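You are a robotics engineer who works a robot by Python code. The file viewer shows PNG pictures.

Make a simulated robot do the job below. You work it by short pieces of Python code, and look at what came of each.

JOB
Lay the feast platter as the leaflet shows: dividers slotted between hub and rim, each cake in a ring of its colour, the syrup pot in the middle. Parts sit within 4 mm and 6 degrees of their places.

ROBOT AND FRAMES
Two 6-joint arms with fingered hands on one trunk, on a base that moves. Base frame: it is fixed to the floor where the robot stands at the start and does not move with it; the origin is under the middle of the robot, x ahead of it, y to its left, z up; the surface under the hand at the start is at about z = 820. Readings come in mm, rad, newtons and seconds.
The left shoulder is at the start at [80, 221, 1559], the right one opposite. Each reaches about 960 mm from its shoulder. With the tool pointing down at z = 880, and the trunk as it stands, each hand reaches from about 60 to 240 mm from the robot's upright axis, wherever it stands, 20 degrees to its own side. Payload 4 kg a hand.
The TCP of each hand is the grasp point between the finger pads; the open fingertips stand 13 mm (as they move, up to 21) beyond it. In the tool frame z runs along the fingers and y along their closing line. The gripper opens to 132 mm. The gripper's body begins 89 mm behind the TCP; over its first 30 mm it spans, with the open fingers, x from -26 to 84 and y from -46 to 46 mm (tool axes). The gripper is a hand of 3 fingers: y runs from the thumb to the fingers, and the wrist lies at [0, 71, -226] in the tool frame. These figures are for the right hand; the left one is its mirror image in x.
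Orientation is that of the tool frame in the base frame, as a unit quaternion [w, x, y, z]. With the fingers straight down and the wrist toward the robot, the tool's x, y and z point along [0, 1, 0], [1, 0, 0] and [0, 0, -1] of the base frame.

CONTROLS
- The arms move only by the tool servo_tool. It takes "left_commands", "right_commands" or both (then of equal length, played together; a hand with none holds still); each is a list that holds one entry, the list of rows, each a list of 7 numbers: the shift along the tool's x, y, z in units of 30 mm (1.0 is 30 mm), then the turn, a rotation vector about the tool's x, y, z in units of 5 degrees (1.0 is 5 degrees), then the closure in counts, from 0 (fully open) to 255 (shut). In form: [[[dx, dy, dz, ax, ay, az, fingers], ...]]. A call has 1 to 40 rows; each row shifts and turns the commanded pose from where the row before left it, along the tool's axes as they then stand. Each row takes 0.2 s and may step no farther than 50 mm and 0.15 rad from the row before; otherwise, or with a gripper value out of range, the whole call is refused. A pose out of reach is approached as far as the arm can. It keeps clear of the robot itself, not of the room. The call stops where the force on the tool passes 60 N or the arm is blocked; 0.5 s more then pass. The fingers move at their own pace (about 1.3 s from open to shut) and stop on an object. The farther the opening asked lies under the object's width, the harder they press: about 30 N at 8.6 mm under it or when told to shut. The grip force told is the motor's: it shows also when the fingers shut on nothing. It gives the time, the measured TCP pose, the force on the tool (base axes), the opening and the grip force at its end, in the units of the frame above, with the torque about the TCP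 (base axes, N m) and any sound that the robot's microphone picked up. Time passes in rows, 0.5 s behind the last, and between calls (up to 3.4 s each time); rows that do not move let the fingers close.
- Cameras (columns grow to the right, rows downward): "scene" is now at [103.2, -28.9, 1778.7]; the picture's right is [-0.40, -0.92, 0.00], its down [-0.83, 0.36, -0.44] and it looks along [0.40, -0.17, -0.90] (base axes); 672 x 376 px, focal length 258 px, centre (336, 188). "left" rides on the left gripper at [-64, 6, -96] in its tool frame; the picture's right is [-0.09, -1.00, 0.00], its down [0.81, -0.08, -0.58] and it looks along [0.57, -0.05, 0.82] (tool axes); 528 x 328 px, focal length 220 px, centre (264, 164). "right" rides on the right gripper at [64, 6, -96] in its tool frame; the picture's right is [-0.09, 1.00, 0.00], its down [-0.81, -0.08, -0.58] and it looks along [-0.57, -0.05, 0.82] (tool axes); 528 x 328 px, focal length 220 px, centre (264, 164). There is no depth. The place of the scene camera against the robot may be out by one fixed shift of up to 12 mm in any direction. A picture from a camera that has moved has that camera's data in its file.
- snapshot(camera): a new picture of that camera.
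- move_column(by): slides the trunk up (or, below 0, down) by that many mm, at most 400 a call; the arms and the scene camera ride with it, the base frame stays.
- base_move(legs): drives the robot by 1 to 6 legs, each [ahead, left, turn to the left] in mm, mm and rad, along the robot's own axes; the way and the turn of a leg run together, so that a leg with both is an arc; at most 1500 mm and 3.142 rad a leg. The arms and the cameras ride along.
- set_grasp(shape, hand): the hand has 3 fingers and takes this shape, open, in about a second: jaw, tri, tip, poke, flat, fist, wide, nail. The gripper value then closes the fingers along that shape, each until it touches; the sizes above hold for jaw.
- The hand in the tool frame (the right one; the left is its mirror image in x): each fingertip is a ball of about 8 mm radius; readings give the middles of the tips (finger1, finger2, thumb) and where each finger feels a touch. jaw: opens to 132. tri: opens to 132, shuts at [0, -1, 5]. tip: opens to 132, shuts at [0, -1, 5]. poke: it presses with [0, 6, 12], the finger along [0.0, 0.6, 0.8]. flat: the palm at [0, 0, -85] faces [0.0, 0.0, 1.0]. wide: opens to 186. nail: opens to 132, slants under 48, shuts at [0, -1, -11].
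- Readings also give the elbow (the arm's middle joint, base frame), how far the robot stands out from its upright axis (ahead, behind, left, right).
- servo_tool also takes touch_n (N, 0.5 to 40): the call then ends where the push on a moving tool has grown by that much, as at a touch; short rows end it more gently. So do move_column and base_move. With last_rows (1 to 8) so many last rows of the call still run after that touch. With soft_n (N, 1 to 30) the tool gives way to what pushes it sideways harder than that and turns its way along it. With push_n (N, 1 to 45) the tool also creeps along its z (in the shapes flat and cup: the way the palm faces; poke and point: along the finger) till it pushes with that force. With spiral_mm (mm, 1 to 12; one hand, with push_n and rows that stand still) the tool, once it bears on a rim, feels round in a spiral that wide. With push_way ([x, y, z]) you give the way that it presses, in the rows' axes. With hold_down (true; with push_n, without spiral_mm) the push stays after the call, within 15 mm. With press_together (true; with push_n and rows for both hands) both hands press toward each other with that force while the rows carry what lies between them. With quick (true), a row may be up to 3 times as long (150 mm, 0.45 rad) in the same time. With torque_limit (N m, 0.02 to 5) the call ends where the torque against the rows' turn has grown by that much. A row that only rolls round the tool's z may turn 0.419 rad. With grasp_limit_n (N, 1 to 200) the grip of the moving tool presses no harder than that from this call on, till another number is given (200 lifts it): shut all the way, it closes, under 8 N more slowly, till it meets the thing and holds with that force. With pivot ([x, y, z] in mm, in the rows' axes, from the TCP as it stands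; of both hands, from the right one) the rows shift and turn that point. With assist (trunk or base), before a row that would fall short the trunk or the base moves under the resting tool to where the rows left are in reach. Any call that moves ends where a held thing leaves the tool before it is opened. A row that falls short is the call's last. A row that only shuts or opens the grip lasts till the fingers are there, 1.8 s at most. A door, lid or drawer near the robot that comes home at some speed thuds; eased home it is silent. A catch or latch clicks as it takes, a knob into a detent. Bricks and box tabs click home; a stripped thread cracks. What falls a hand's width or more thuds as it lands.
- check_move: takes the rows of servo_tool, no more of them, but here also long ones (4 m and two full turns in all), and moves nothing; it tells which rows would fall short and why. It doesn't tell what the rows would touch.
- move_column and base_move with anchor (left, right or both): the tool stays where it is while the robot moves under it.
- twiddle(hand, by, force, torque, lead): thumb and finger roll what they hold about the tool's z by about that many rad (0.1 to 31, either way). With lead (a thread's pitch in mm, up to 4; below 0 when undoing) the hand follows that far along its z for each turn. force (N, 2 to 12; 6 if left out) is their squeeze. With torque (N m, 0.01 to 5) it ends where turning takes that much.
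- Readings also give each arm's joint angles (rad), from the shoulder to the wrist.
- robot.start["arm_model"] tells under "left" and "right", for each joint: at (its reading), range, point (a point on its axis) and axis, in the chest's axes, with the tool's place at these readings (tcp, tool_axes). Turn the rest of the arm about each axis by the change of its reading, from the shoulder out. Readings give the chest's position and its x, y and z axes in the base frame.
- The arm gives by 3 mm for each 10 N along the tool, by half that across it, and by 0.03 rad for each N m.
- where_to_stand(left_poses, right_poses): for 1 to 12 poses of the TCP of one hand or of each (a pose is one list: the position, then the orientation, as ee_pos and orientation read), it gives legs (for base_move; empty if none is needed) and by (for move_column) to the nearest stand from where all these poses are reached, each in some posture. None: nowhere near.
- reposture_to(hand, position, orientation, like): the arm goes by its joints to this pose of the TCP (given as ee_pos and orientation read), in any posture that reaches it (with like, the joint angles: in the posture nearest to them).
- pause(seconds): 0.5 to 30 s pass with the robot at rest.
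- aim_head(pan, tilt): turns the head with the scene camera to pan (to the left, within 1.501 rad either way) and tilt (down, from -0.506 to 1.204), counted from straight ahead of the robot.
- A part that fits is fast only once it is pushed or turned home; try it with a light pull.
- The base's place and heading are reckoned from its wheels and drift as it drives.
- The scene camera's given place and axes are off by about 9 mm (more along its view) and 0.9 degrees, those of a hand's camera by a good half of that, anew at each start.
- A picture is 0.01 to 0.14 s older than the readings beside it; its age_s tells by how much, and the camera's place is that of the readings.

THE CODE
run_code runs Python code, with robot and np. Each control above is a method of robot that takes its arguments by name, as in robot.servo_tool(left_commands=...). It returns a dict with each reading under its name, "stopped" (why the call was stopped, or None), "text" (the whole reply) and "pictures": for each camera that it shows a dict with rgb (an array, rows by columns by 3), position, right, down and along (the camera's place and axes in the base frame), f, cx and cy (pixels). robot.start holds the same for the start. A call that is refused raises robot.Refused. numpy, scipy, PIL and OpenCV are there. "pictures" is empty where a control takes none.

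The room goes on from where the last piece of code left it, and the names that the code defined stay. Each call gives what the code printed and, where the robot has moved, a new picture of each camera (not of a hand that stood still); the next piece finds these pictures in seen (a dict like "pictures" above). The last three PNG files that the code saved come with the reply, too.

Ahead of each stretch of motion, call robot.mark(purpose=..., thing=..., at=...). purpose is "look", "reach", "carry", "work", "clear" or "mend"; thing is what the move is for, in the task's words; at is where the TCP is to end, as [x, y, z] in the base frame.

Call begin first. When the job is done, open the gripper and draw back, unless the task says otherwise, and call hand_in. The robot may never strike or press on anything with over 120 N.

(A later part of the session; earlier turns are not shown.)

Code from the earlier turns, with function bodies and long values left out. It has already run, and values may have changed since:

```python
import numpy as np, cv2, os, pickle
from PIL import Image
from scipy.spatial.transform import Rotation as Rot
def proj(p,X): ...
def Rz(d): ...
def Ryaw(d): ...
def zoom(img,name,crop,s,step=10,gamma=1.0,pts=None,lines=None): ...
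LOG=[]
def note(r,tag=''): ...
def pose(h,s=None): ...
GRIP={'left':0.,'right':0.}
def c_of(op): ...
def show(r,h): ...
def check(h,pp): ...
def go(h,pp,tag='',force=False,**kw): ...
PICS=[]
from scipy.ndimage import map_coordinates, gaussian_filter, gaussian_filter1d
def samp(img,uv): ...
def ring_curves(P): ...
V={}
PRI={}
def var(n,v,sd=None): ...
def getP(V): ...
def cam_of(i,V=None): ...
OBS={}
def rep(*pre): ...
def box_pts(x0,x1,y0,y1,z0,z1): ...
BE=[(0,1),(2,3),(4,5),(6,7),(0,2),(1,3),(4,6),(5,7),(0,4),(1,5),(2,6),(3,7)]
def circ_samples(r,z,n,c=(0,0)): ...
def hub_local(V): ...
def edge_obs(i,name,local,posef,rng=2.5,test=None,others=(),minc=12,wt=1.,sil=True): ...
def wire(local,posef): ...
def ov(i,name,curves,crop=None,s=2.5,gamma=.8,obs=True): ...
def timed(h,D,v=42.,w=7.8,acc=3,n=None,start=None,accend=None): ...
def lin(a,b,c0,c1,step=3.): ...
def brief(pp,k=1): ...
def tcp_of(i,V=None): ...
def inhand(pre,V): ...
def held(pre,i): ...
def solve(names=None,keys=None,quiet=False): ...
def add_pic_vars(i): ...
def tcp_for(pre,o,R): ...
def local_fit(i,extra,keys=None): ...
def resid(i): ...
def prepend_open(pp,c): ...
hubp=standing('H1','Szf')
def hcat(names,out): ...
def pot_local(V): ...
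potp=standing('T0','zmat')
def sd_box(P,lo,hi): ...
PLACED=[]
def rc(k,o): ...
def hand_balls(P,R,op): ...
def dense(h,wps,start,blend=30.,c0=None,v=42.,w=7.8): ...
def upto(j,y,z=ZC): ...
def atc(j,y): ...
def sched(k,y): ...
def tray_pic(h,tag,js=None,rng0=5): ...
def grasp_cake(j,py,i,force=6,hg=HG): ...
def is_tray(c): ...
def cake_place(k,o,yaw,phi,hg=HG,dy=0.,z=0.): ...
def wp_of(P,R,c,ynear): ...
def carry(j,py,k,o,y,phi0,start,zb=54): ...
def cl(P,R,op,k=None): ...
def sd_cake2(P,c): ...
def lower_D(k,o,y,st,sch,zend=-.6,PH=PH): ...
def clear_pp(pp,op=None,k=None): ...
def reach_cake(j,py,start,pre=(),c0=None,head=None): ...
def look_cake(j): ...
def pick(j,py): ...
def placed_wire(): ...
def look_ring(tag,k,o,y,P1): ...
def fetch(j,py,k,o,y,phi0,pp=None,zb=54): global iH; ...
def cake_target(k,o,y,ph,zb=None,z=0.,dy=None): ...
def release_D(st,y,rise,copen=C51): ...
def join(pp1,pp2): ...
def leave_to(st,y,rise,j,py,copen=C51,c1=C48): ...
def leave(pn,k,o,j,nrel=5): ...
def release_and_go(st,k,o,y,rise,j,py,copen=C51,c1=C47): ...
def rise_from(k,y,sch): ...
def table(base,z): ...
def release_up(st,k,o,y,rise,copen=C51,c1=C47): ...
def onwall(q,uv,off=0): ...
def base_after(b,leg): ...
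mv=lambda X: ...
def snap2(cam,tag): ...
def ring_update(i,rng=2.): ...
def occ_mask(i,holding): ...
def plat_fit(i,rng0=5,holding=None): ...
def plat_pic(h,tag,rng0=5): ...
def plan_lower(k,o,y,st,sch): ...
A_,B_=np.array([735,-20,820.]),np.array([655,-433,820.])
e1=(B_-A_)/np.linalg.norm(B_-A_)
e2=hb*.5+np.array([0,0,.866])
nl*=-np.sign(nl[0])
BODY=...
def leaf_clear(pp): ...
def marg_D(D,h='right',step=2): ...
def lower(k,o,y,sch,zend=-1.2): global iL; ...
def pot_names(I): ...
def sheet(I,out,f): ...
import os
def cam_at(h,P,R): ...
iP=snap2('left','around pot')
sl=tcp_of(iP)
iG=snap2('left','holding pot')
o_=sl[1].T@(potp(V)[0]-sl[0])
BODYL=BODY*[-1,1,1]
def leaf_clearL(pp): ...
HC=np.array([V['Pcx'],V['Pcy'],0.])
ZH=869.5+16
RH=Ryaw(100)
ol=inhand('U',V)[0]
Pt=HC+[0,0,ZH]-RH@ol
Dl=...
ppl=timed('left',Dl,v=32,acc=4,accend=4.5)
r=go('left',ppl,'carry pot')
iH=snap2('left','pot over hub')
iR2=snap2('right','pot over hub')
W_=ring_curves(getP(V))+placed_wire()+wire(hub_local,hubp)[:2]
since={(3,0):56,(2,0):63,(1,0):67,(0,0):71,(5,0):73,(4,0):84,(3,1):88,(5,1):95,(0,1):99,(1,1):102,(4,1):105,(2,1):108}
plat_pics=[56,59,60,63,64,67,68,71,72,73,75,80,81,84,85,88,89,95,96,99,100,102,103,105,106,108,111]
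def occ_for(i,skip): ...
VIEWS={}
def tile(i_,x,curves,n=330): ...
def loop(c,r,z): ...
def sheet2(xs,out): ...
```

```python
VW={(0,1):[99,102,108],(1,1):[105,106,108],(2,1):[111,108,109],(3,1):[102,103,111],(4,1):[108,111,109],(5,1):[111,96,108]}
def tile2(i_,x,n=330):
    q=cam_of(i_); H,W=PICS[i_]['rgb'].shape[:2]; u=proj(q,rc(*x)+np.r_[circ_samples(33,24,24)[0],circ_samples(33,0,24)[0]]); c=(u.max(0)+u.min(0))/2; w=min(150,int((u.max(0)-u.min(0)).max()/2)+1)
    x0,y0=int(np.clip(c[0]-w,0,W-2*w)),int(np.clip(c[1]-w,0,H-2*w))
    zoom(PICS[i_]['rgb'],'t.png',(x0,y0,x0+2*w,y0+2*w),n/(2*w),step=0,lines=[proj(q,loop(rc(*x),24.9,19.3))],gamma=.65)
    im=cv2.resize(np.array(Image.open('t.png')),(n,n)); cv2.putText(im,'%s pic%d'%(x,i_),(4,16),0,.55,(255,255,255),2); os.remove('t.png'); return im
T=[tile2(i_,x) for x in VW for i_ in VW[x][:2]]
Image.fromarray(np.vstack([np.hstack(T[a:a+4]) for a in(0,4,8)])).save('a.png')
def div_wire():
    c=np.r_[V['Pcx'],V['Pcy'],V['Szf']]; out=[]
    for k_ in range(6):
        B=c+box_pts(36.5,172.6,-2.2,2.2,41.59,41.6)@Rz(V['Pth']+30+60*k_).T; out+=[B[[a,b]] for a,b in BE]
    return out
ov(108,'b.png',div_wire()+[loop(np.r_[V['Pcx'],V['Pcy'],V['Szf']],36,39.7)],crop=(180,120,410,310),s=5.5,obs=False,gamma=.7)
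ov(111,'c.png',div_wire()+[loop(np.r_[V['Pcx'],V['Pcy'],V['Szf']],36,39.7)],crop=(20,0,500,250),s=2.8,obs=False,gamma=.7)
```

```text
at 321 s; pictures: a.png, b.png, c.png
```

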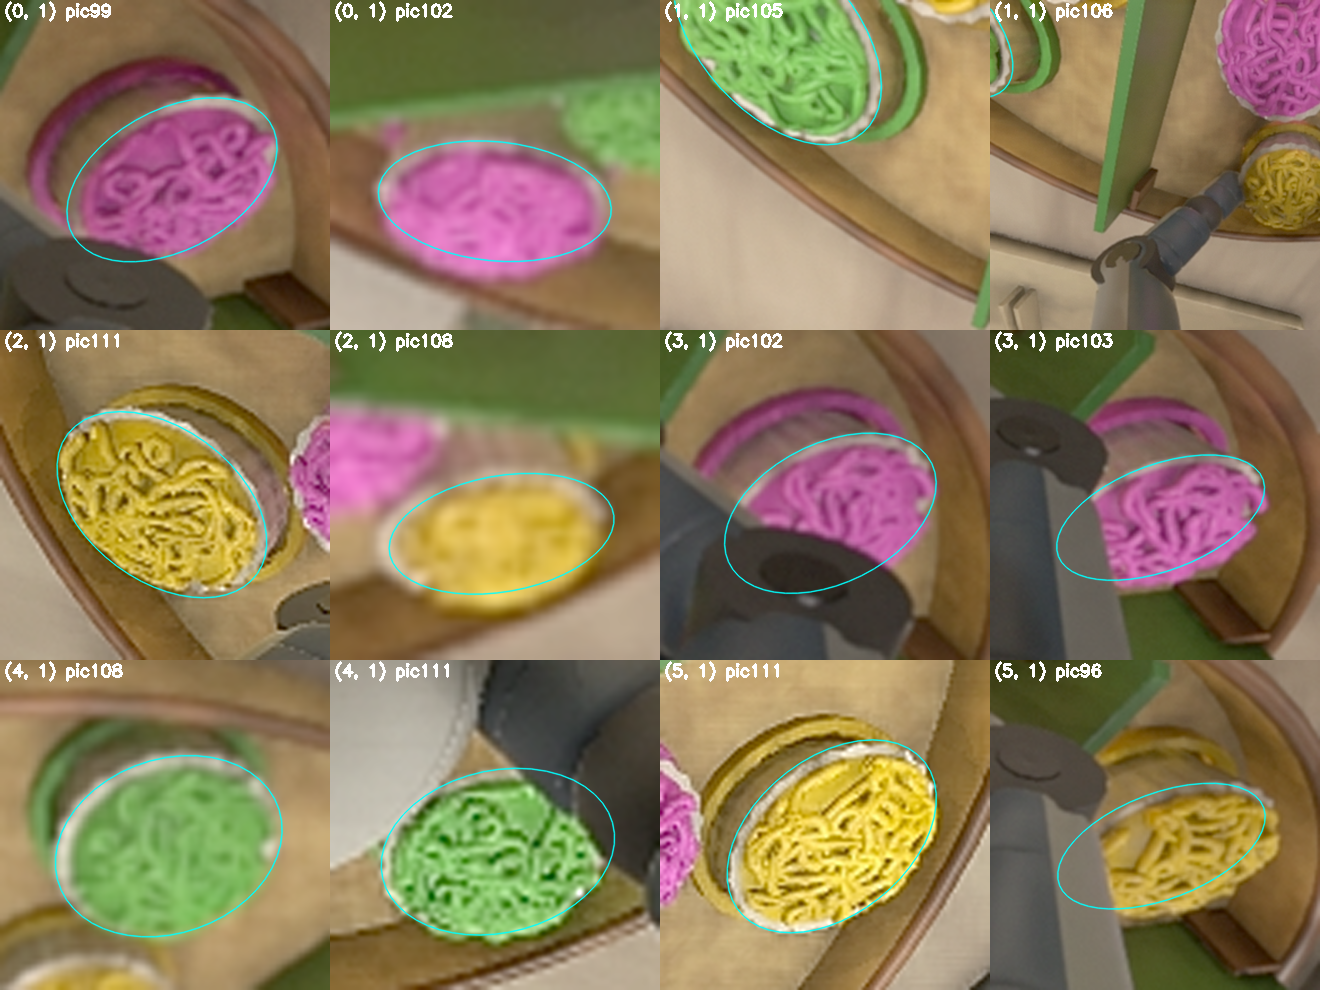

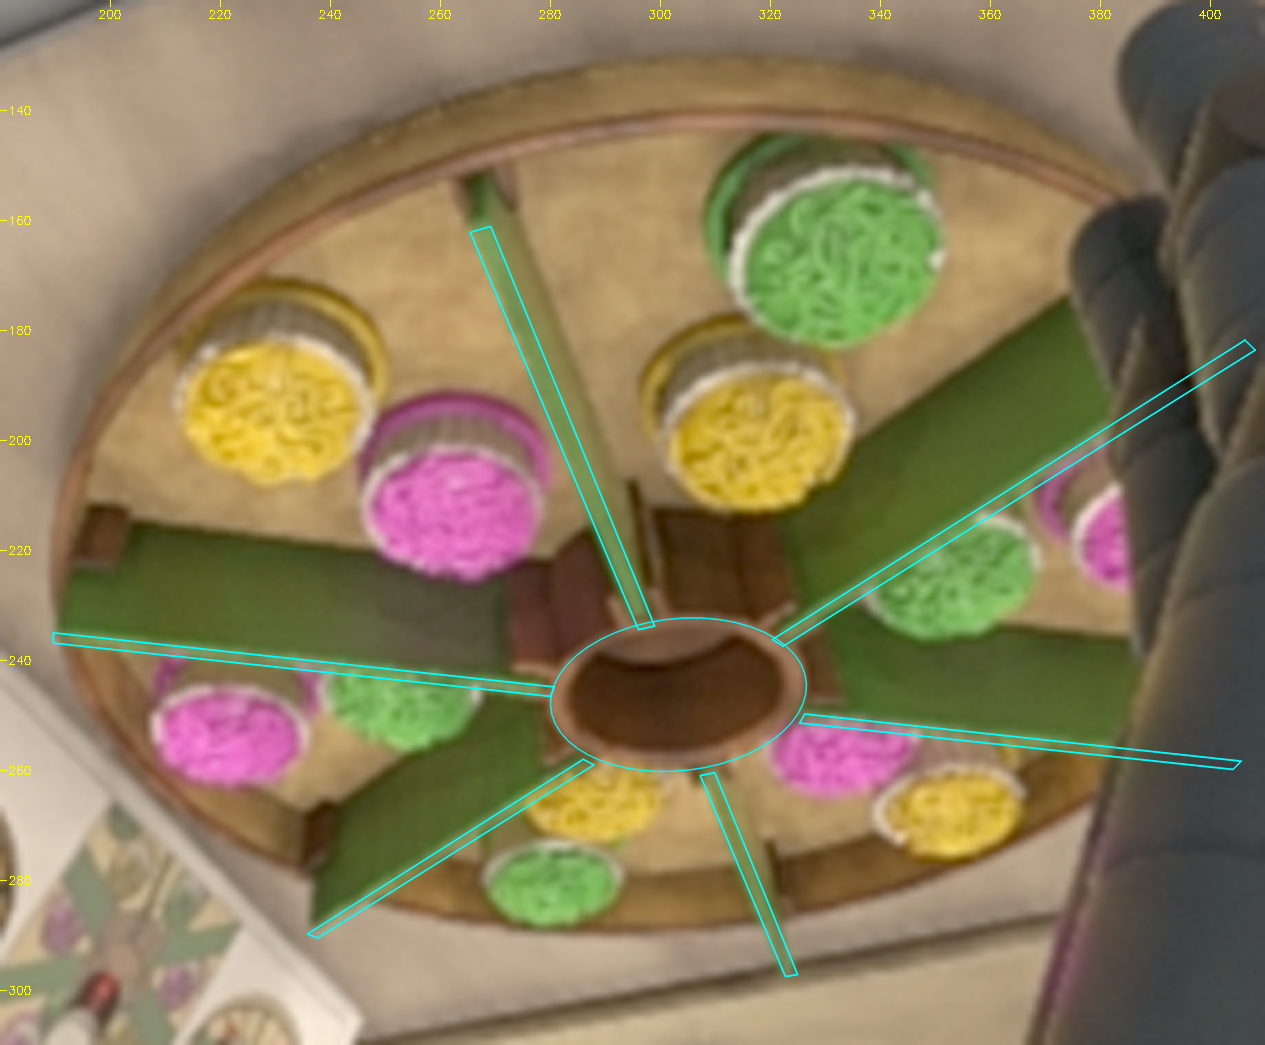

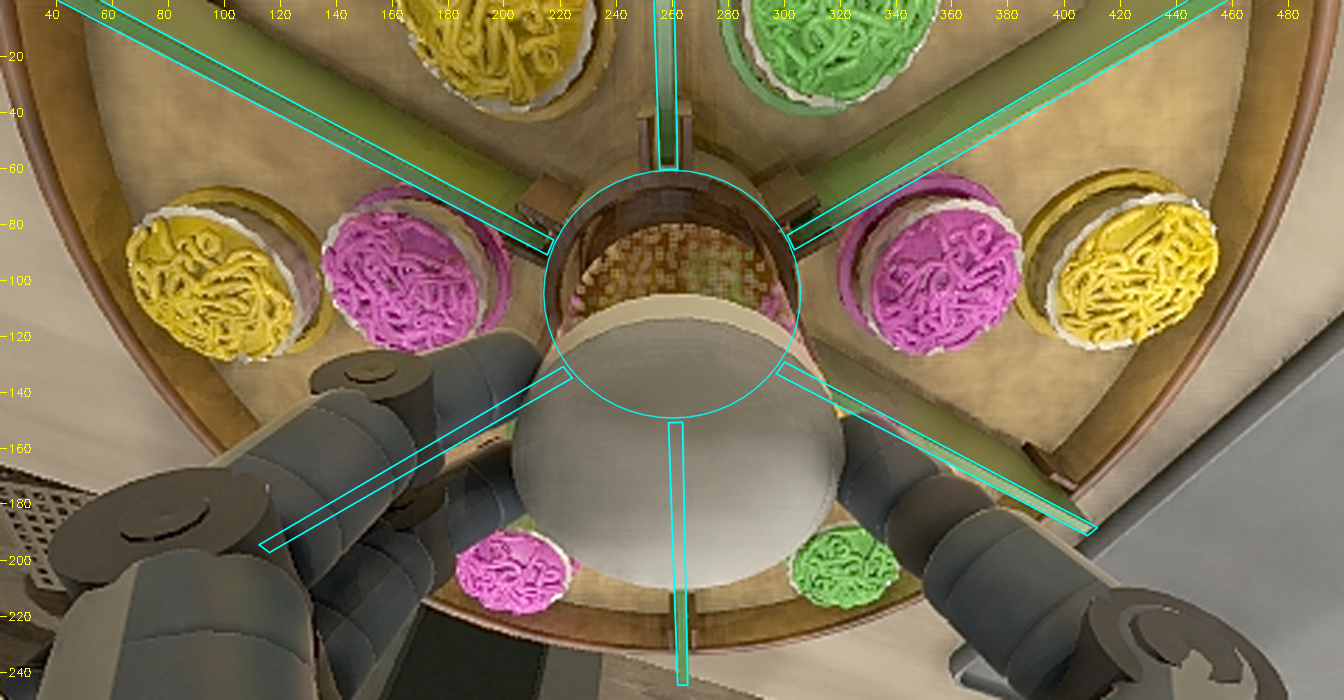

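```python
for rng in(3,2): edge_obs(iH,'pot',pot_local,held('U',iH),rng,minc=4); solve(['Ux','Uy','Uz','Urx','Ury'],[(iH,'pot')],quiet=True)
rep('U'); sl=tcp_of(iH); o_,R_=held('U',iH)(V); print('pot bottom',o_,'axis',R_[:,2])
tgt=np.array([V['Pcx']+.1,V['Pcy']-.5]); d=np.r_[tgt-o_[:2],0]; print('correction',d); assert np.linalg.norm(d)<3
dz=831.5-o_[2]
Dl=lin(sl,(sl[0]+d+[0,0,-9],sl[1]),255,255,1.)+lin((sl[0]+d+[0,0,-9],sl[1]),(sl[0]+d+[0,0,dz],sl[1]),255,255,1.)[1:]
ppl=timed('left',Dl,v=4.5,w=2,acc=1,accend=4); brief(ppl)
r=go('left',ppl,'lower pot',touch_n=3.); print(r['left_fingertips'],r.get('left_touch'))
iL=snap2('left','pot in hub'); add_pic_vars(iL); iR3=snap2('right','pot in hub'); add_pic_vars(iR3)
print('pot bottom',held('U',iL)(V)[0])
ov(iL,'a.png',div_wire()+[loop(np.r_[V['Pcx'],V['Pcy'],V['Szf']],36,39.7)]+wire(pot_local,held('U',iL))[2:],s=2.5,obs=False,gamma=.7)
ov(iR3,'b.png',[loop(np.r_[V['Pcx'],V['Pcy'],V['Szf']],36,39.7)]+wire(pot_local,held('U',iL))[2:],crop=(230,190,380,328),s=6,obs=False,gamma=.7)
```

```text
Ux=0.71(0.12) Uy=0.81(0.15) Uz=56.71(0.13) Ua=0.00(0.00) Urx=0.52(0.18) Ury=-0.00(0.19)
pot bottom [ 485.95 -217.16  886.44] axis [0.   0.01 1.  ]
correction [0.06 1.44 0.  ]
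[(487, -217, 939, 100, 0), (487, -216, 934, 100, 0), (487, -216, 930, 100, 0), (487, -216, 926, 100, 0), (487, -216, 921, 100, 0), (487, -216, 917, 100, 0), (487, -216, 912, 100, 0), (487, -216, 908, 100, 0), (487, -216, 904, 100, 0), (487, -216, 899, 100, 0), (487, -216, 895, 100, 0), (487, -216, 892, 100, 0), (487, -216, 889, 100, 0), (487, -216, 888, 100, 0)]
left t 324.0 stop stopped in row 13 (left hand): the force on the tool changed by as much as was asked; the commanded pose now lies on the row's line, as far along as the tool got pos [ 487.8 -215.2  894.6] yaw 100.10 tilt [-0.11 -0.01] F [-0.6, -0.2, -0.8] T [0.07, -0.01, -0.02] open 51.6 grip 13.9 q [-0.421, -0.215, 0.0, 2.025, 0.466, -1.285, 2.398] chest [111.5, -156.6, 1451.6]
   rows 14 err [0.78 0.99 6.4 ] log 98
[[-11.8, 32.8, 4.5], [11.9, 34.9, 4.6], [0.0, -33.9, 3.0]] [[-9.2, 27.5, 5.0], [9.4, 29.2, 5.8], [0.2, -27.5, 2.6]]
pic 114 left pot in hub
pic 115 right pot in hub
pot bottom [ 486.08 -215.5   835.83]
at 324 s; pictures: scene, left, a.png, b.png
```

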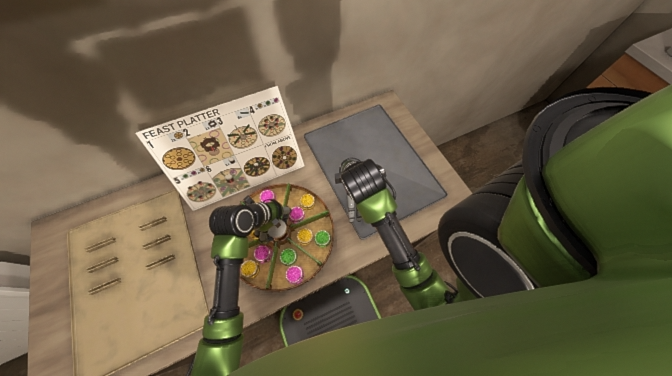

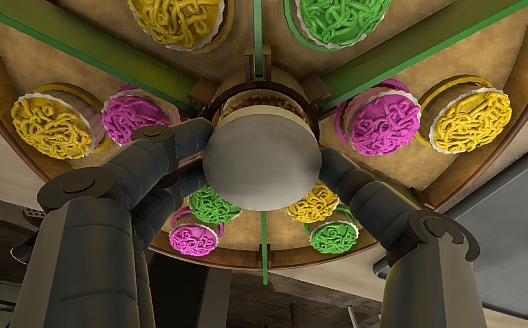

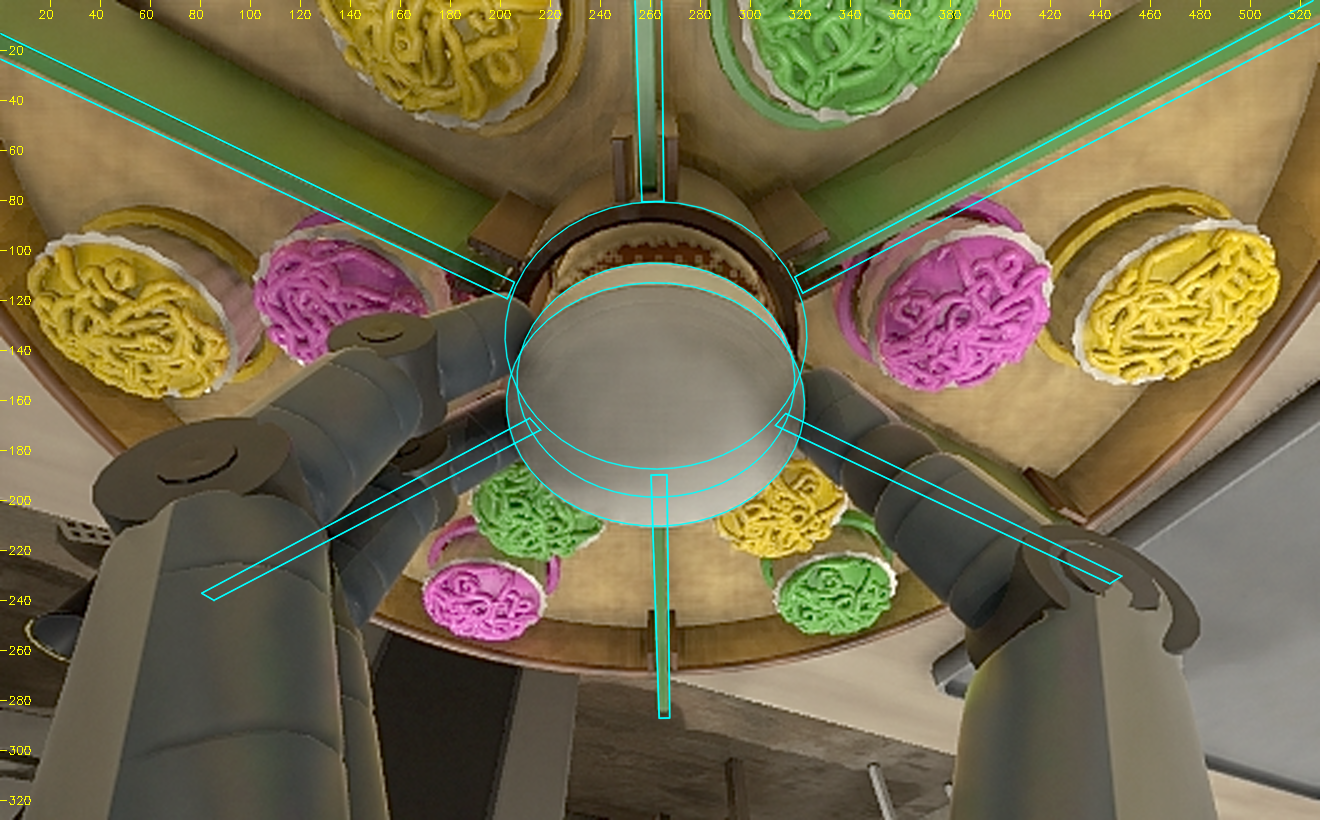

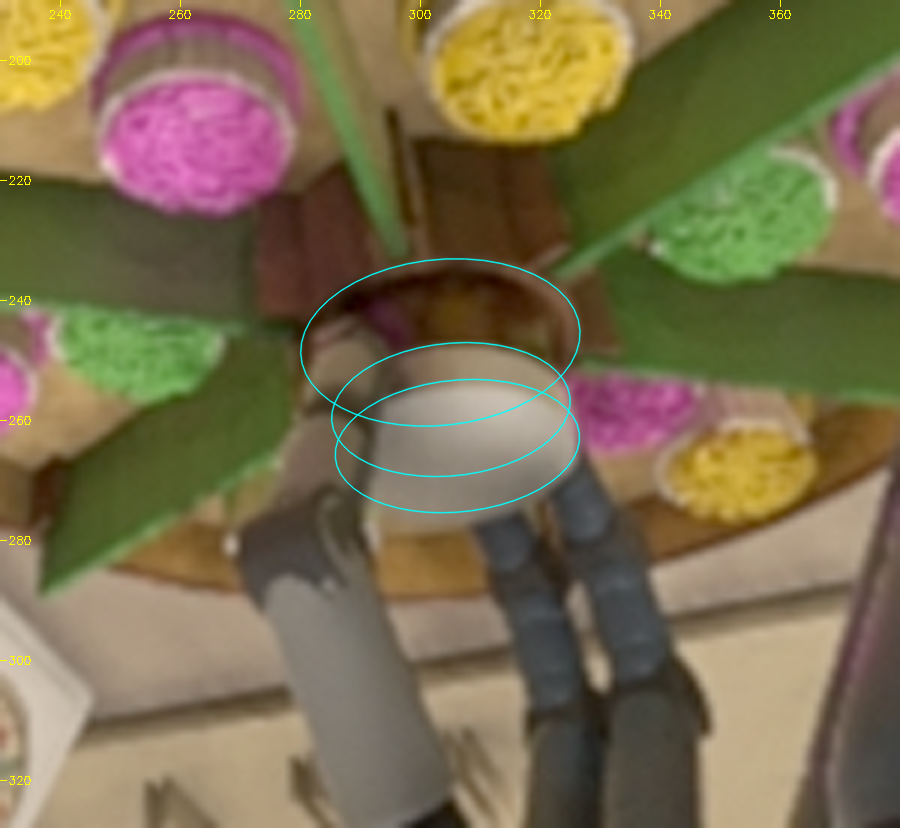

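```python
robot.mark(purpose='carry',thing='syrup pot',at=[487,-216,892])
r=robot.pause(seconds=.8); note(r,'weigh'); print(r['text'][:900]); print({k_:v for k_,v in r.items() if 'force' in k_})
print([ (L['tag'],L['r'].get('left_wrist_force')) for L in LOG[-6:]])
```

```text
time_s: 324.8
left_ee_pos: [487.8, -215.1, 894.8]
left_orientation: [-0.001, -0.088, 0.996, -0.001]
left_wrist_force: [0.0, -0.3, -1.1]
left_mean force: [-0.26, -0.58, -1.03]
left_ft_torque: [0.01, -0.01, 0.0]
left_opening: 51.6
left_grasp_force: 14.4
left_shape: jaw
left_fingertips: [[-11.8, 32.8, 4.5], [11.9, 34.9, 4.6], [0.0, -33.9, 3.0]]
left_touch: [[-9.3, 28.6, 5.2], [8.4, 29.6, 4.5], [0.4, -27.4, 2.3]]
left_joint angles: [-0.419, -0.215, 0.0, 2.025, 0.468, -1.283, 2.398]
left_elbow: [206.7, 67.0, 1076.6]
right_ee_pos: [410.8, -440.3, 974.2]
right_orientation: [0.0, -0.515, 0.857, 0.003]
right_wrist_force: [-0.7, -0.9, -0.4]
right_mean force: [-0.06, -0.31, -0.21]
right_ft_torque: [0.01, -0.03, 0.0]
right_opening: 130.9
right_grasp_force: 0.0
right_shape: jaw
right_fingertips: [[12.2, 73.8, 5.3], [-12.3, 73.4, 4.9], [0.7, -75.7, 3.8]]
right_joint angles: [-0.159, -0.4, 0.0, 2.405, 
{'left_wrist_force': [0.0, -0.3, -1.1], 'left_mean force': [-0.26, -0.58, -1.03], 'left_grasp_force': 14.4, 'right_wrist_force': [-0.7, -0.9, -0.4], 'right_mean force': [-0.06, -0.31, -0.21], 'right_grasp_force': 0.0}
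[('open k2/1', [0.6, 0.8, -0.2]), ('right parks, left to pot', [-0.7, -0.7, 0.3]), ('grip pot', [-0.4, 0.4, -0.2]), ('carry pot', [0.6, -0.6, -2.2]), ('lower pot', [-0.6, -0.2, -0.8]), ('weigh', [0.0, -0.3, -1.1])]
at 325 s; pictures: scene
```

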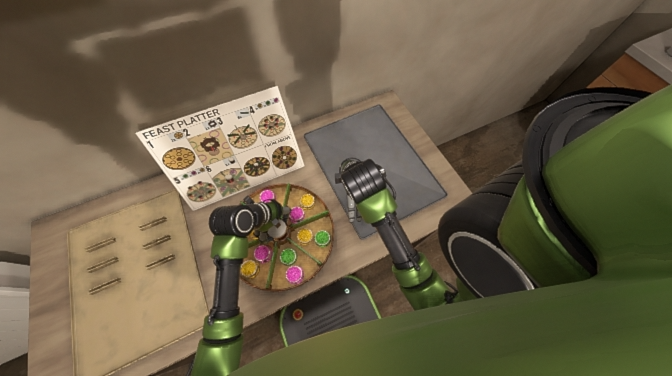

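```python
rows=[[0,0,.6/30,0,0,0,255]]*7
r=robot.servo_tool(left_commands=[rows],touch_n=3.); note(r,'seat pot'); show(r,'left'); print(r['left_fingertips'],r.get('left_touch'))
iL2=snap2('left','pot seated'); add_pic_vars(iL2); print('pot bottom',held('U',iL2)(V)[0], PICS[iL2]['S']['left_wrist_force'])
zoom(PICS[iL]['rgb'],'a1.png',(190,50,340,220),4,step=10,gamma=.6); zoom(PICS[iL2]['rgb'],'a2.png',(190,50,340,220),4,step=10,gamma=.6); hcat(['a1.png','a2.png'],'a.png')
```

```text
left t 326.3 stop stopped in row 5 (left hand): the force on the tool changed by as much as was asked; the commanded pose now lies on the row's line, as far along as the tool got pos [ 487.7 -214.9  894.7] yaw 100.10 tilt [-0.11 -0.01] F [-1.0, 0.0, -0.6] T [-0.02, -0.01, -0.01] open 51.6 grip 14.2 q [-0.421, -0.215, 0.0, 2.025, 0.466, -1.285, 2.398] chest [111.3, -156.6, 1451.6]
[[-11.8, 32.8, 4.5], [12.1, 33.9, 4.5], [0.0, -33.9, 3.0]] [[-8.6, 28.5, 5.2], [8.7, 28.6, 4.8], [0.3, -28.2, 3.2]]
pic 116 left pot seated
pot bottom [ 486.   -215.14  835.81] [-1.0, 0.0, -0.6]
at 326 s; pictures: scene, a.png
```

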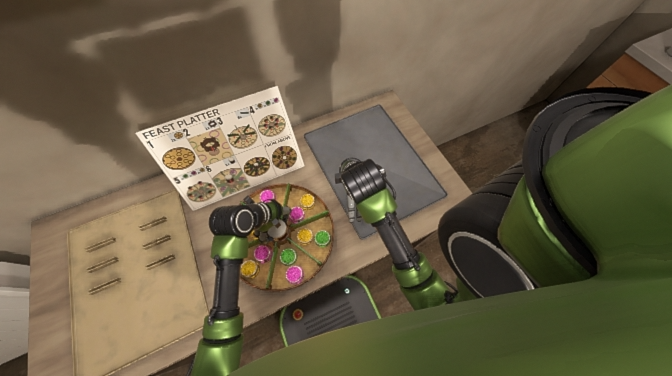

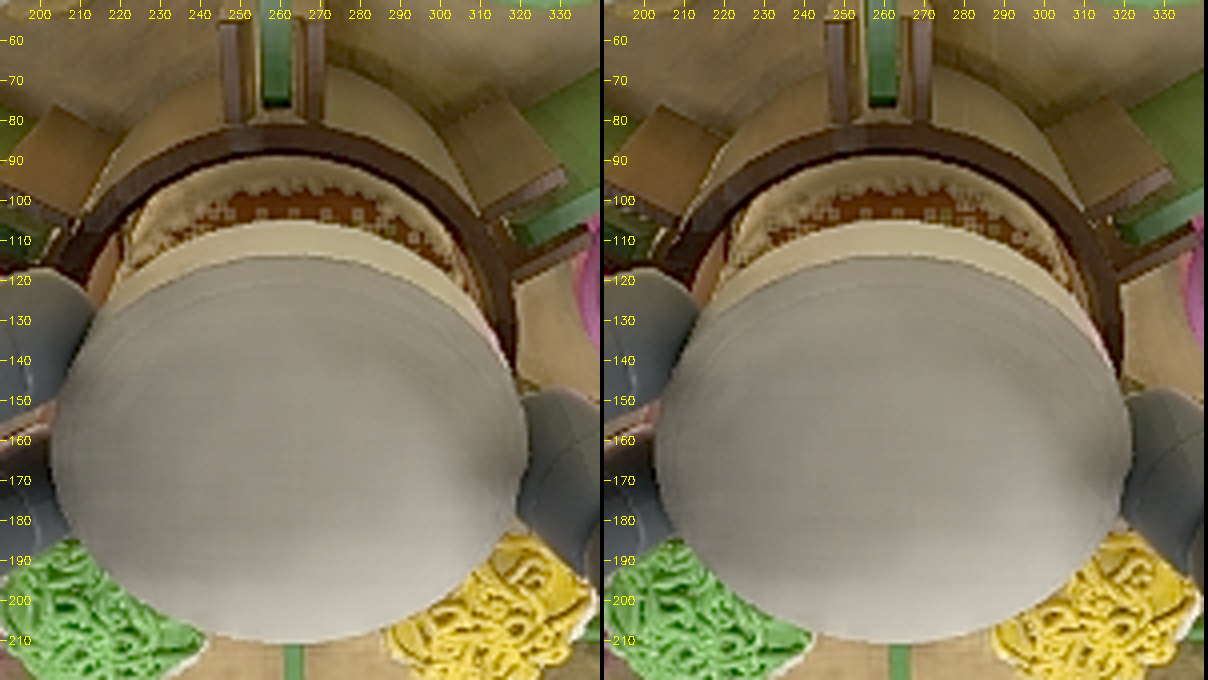

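```python
sl=pose('left'); C72=float(round(c_of(72))); END=np.array([585,10,1000.])
Dl=dense('left',[(sl[0]+[0,0,58],100,C72),(END,146,0)],sl,[(28,60)],c0=C72)
ppl=prepend_open(timed('left',Dl,v=32,acc=3),C72); brief(ppl); print(marg_D(Dl,'left'),leaf_clearL(ppl))
robot.mark(purpose='clear',thing='syrup pot',at=END.tolist())
r=go('left',ppl,'release pot')
iF=snap2('left','final'); iFr=snap2('right','final'); iFs=snap2('scene','final')
for i_ in(iF,iFr,iFs): add_pic_vars(i_)
PC=np.r_[V['Pcx'],V['Pcy'],834.8]
Wf=div_wire()+[loop(np.r_[V['Pcx'],V['Pcy'],V['Szf']],36,39.7),loop(PC,29.4,61.3)]+[loop(rc(*x),24.9,19.3) for x in PLACED]
ov(iF,'a.png',Wf,crop=(130,100,400,320),s=4.6,obs=False,gamma=.75)
ov(iFr,'b.png',Wf,crop=(180,120,410,310),s=5.2,obs=False,gamma=.75)
ov(iFs,'c.png',[],crop=(20,70,480,376),s=2.9,obs=False,gamma=.85)
```

```text
[(488, -215, 895, 100, 0), (488, -215, 905, 100, 0), (488, -215, 925, 100, 0), (494, -200, 949, 103, 0), (505, -174, 961, 108, 0), (517, -147, 967, 114, 0), (529, -119, 973, 120, 0), (541, -92, 979, 125, 0), (553, -65, 984, 131, 0), (565, -37, 990, 136, 0), (575, -14, 995, 141, 0), (582, 2, 998, 144, 0), (585, 10, 1000, 146, 0)]
0.27054932748349403 165.42860736538094
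left t 330.2 stop None pos [ 586.6   10.6 1000.8] yaw 146.05 tilt [-0.15 -0.21] F [0.0, 0.8, 0.7] T [0.01, -0.02, 0.0] open 132.1 grip 0.0 q [0.283, -0.161, 0.0, 2.297, 0.394, -1.545, 2.62] chest [111.5, -156.1, 1451.6]
   rows 13 err [1.6 0.6 0.8] log 101
pic 117 left final
pic 118 right final
pic 119 scene final
at 330 s; pictures: scene, left, a.png, b.png, c.png
```

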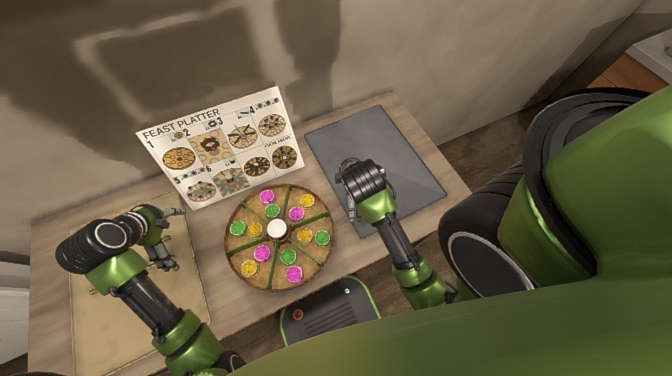

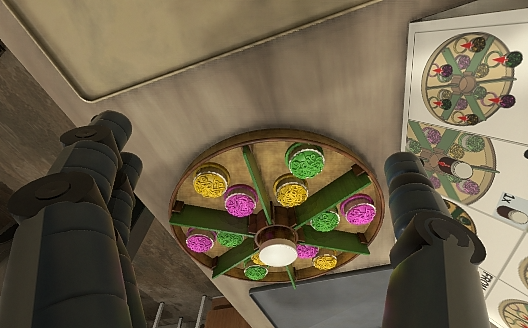

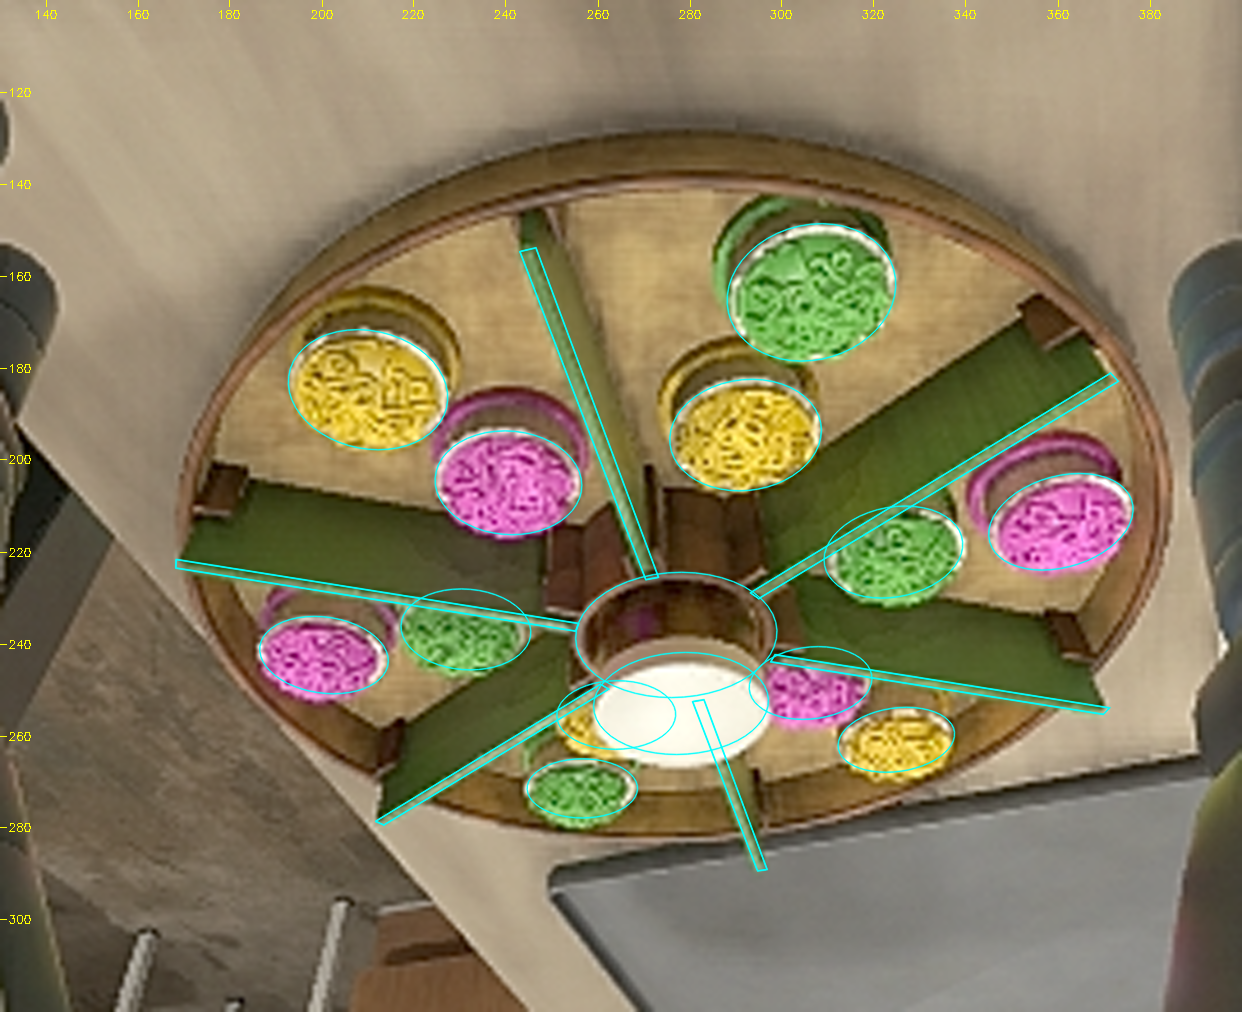

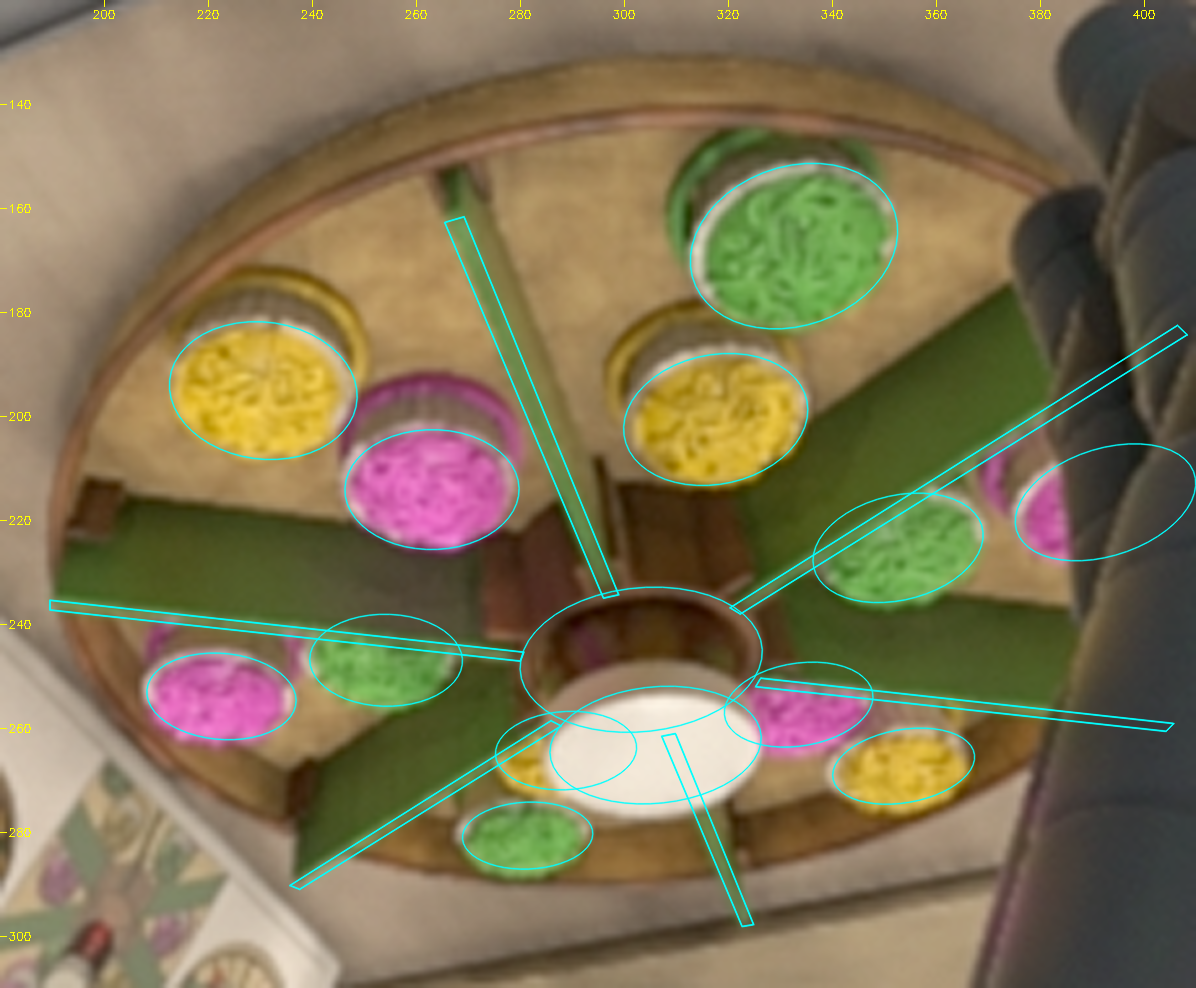

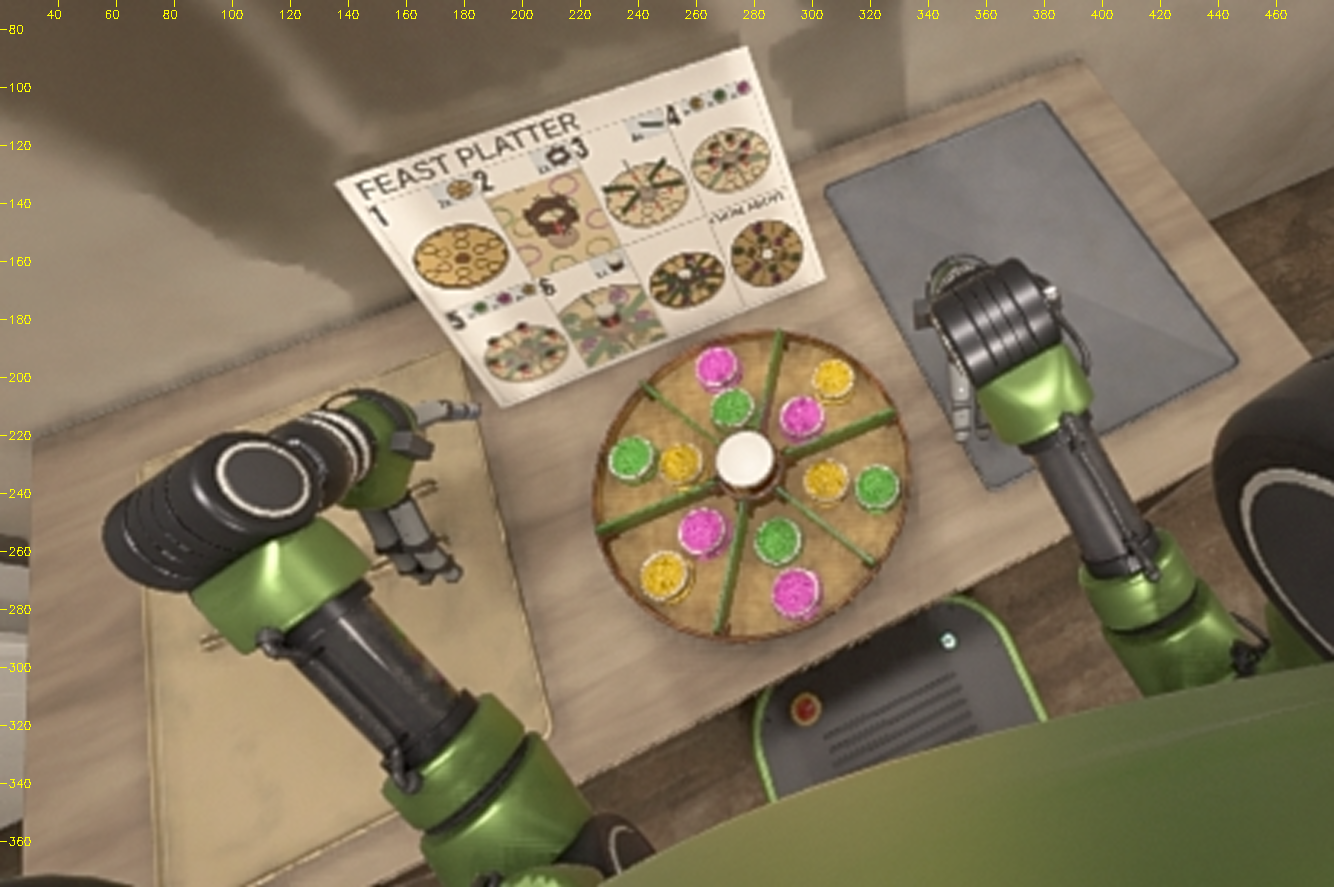

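```python
def lid_obs(i,c0,name):
    """edge of the white top of the lid"""
    p=PICS[i]; q=cam_of(i); w=gaussian_filter(p['rgb'].astype(float).min(2),.5); t=np.linspace(0,2*np.pi,48,endpoint=False); e=np.stack([np.cos(t),np.sin(t),0*t],-1)
    u=proj(q,c0+29*e); cu=proj(q,c0); tg=proj(q,c0+29*e+.1*np.cross([0,0,1],e))-u; n=np.stack([tg[:,1],-tg[:,0]],-1); n/=np.linalg.norm(n,axis=1)[:,None]; n*=np.sign(((u-cu)*n).sum(1))[:,None]
    s=np.arange(-4,4.01,.1); A=[];E=[]
    for k_ in range(48):
        v=samp(w,u[k_]+s[:,None]*n[k_]); g=-np.gradient(gaussian_filter1d(v,4)); m=np.argmax(g)
        if 2<m<len(s)-3 and g[m]>1.5: A.append((*(u[k_]+s[m]*n[k_]),*n[k_])); E.append(e[k_])
    E=np.array(E); OBS[(i,name)]=(lambda V:np.array([V['Lx'],V['Ly'],V['Lz']])+V['Lr']*E@Rot.from_euler('xy',[V['La'],V['Lb']],degrees=True).as_matrix().T,np.array(A),np.full(len(A),2.))
for n_,v_,s_ in(('Lx',V['Pcx'],5),('Ly',V['Pcy'],5),('Lz',899,5),('Lr',29.2,1),('La',0,5),('Lb',0,5)): var(n_,v_,s_)
for _ in range(2):
    for i_ in(iF,iFr,iFs): lid_obs(i_,np.array([V['Lx'],V['Ly'],V['Lz']]),'lid')
    solve(['Lx','Ly','Lz','Lr','La','Lb'],[(i_,'lid') for i_ in(iF,iFr,iFs)])
rep('Lx','Ly','Lz','Lr','La','Lb'); print('off centre',V['Lx']-V['Pcx'],V['Ly']-V['Pcy'])
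# the same measure of the lid when the pot stood on the mat
keep={n_:V[n_] for n_ in('Lx','Ly','Lz','Lr','La','Lb')}
for n_,v_,s_ in(('Lx',843,5),('Ly',146.6,5),('Lz',890,5),('Lr',29.2,1),('La',0,.01),('Lb',0,.01)): var(n_,v_,s_)
I=(20,42,77,91,92,109,50)
for _ in range(2):
    for i_ in I: add_pic_vars(i_); lid_obs(i_,np.array([V['Lx'],V['Ly'],V['Lz']]),'lid0')
    solve(['Lx','Ly','Lz','Lr'],[(i_,'lid0') for i_ in I])
rep('Lx','Ly','Lz','Lr','zmat','Szf','Sbh')
print('rise',keep['Lz']-V['Lz'],' boss top over mat',V['Szf']+V['Sbh']-V['zmat'])
cb=[(i_,PICS[i_]['cam'],PICS[i_]['tag']) for i_ in range(25)]; print(cb)
```

```text
117:lid n48 0.24 | 118:lid n48 0.44 | 119:lid n48 0.87
117:lid n48 0.23 | 118:lid n48 0.38 | 119:lid n48 0.91
Lx=485.75(0.14)
Ly=-216.14(0.16)
Lz=899.73(0.11)
Lr=29.71(0.10)
La=0.32(0.27)
Lb=-0.16(0.35)
off centre -0.16149336823224303 -0.9087914690169612
20:lid0 n28 0.92 | 42:lid0 n20 1.26 | 77:lid0 n47 0.24 | 91:lid0 n34 0.22 | 92:lid0 n43 1.03 | 109:lid0 n48 1.15 | 50:lid0 n48 0.38
20:lid0 n27 0.77 | 42:lid0 n20 1.23 | 77:lid0 n47 0.26 | 91:lid0 n34 0.26 | 92:lid0 n43 1.05 | 109:lid0 n48 1.12 | 50:lid0 n48 0.39
Lx=843.08(0.06)
Ly=146.53(0.07)
Lz=889.57(0.10)
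Lr=29.42(0.05)
zmat=827.72(1.06)
Szf=829.80(1.09)
Sbh=4.22(0.29)
rise 10.16365138653373  boss top over mat 6.300000840861003
[(0, 'scene', 'start'), (1, 'right', 'start'), (2, 'left', 'start'), (3, 'right', 'leaflet'), (4, 'scene', 'leaflet'), (5, 'left', 'over hub'), (6, 'scene', 'left over hub'), (7, 'left', 'hub gripped'), (8, 'scene', 'floor'), (9, 'left', 'hub lifted'), (10, 'right', 'parked'), (11, 'scene', 'before drive'), (12, 'left', 'after drive'), (13, 'right', 'after drive'), (14, 'scene', 'after drive'), (15, 'left', 'hub hover'), (16, 'right', 'lowered'), (17, 'scene', 'lowered'), (18, 'left', 'hub above boss'), (19, 'left', 'hub seated'), (20, 'left', 'over D4'), (21, 'scene', 'hub placed'), (22, 'left', 'D4 gripped'), (23, 'left', 'D4 hover'), (24, 'left', 'D4 seated')]
at 330 s; pictures: none, as the robot has not moved
```

```python
c=np.r_[V['Pcx'],V['Pcy'],V['Szf']]
def tl(i_,curves,R=42,n=430):
    q=cam_of(i_); H,W=PICS[i_]['rgb'].shape[:2]; u=proj(q,loop(c,R,4)); m=(u.max(0)+u.min(0))/2; w=min(160,int((u.max(0)-u.min(0)).max()/2)+1)
    x0,y0=int(np.clip(m[0]-w,0,W-2*w)),int(np.clip(m[1]-w,0,H-2*w))
    zoom(PICS[i_]['rgb'],'t.png',(x0,y0,x0+2*w,y0+2*w),n/(2*w),step=10,lines=[proj(q,x) for x in curves],gamma=.55)
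    im=cv2.resize(np.array(Image.open('t.png')),(n,n)); cv2.putText(im,'pic%d'%i_,(40,n-8),0,.55,(255,255,255),2); os.remove('t.png'); return im
I=(12,15,10); 
for i_ in (1,2,3,5,7,9,10,12,13,15,16): q=cam_of(i_); print(i_,proj(q,c).round(),np.linalg.norm(c-q['position']).round())
I=(15,16,13)
Image.fromarray(np.vstack([np.hstack([tl(i_,[]) for i_ in I]),np.hstack([tl(i_,[loop(c,30,0),loop(c,30,8)]) for i_ in I])])).save('a.png')
I=(63,67,55)
Image.fromarray(np.vstack([np.hstack([tl(i_,[]) for i_ in I]),np.hstack([tl(i_,[loop(c,30,4.2),loop(c,30,8)]) for i_ in I])])).save('b.png')
```

```text
1 [150. 106.] 254.0
2 [-619. 2632.] 444.0
3 [273. -14.] 343.0
5 [-345.  -40.] 438.0
7 [-810.  -84.] 402.0
9 [ 212. -111.] 291.0
10 [413. 137.] 499.0
12 [262.  75.] 282.0
13 [482.  51.] 492.0
15 [263. 112.] 169.0
16 [572.  67.] 412.0
at 330 s; pictures: a.png, b.png
```

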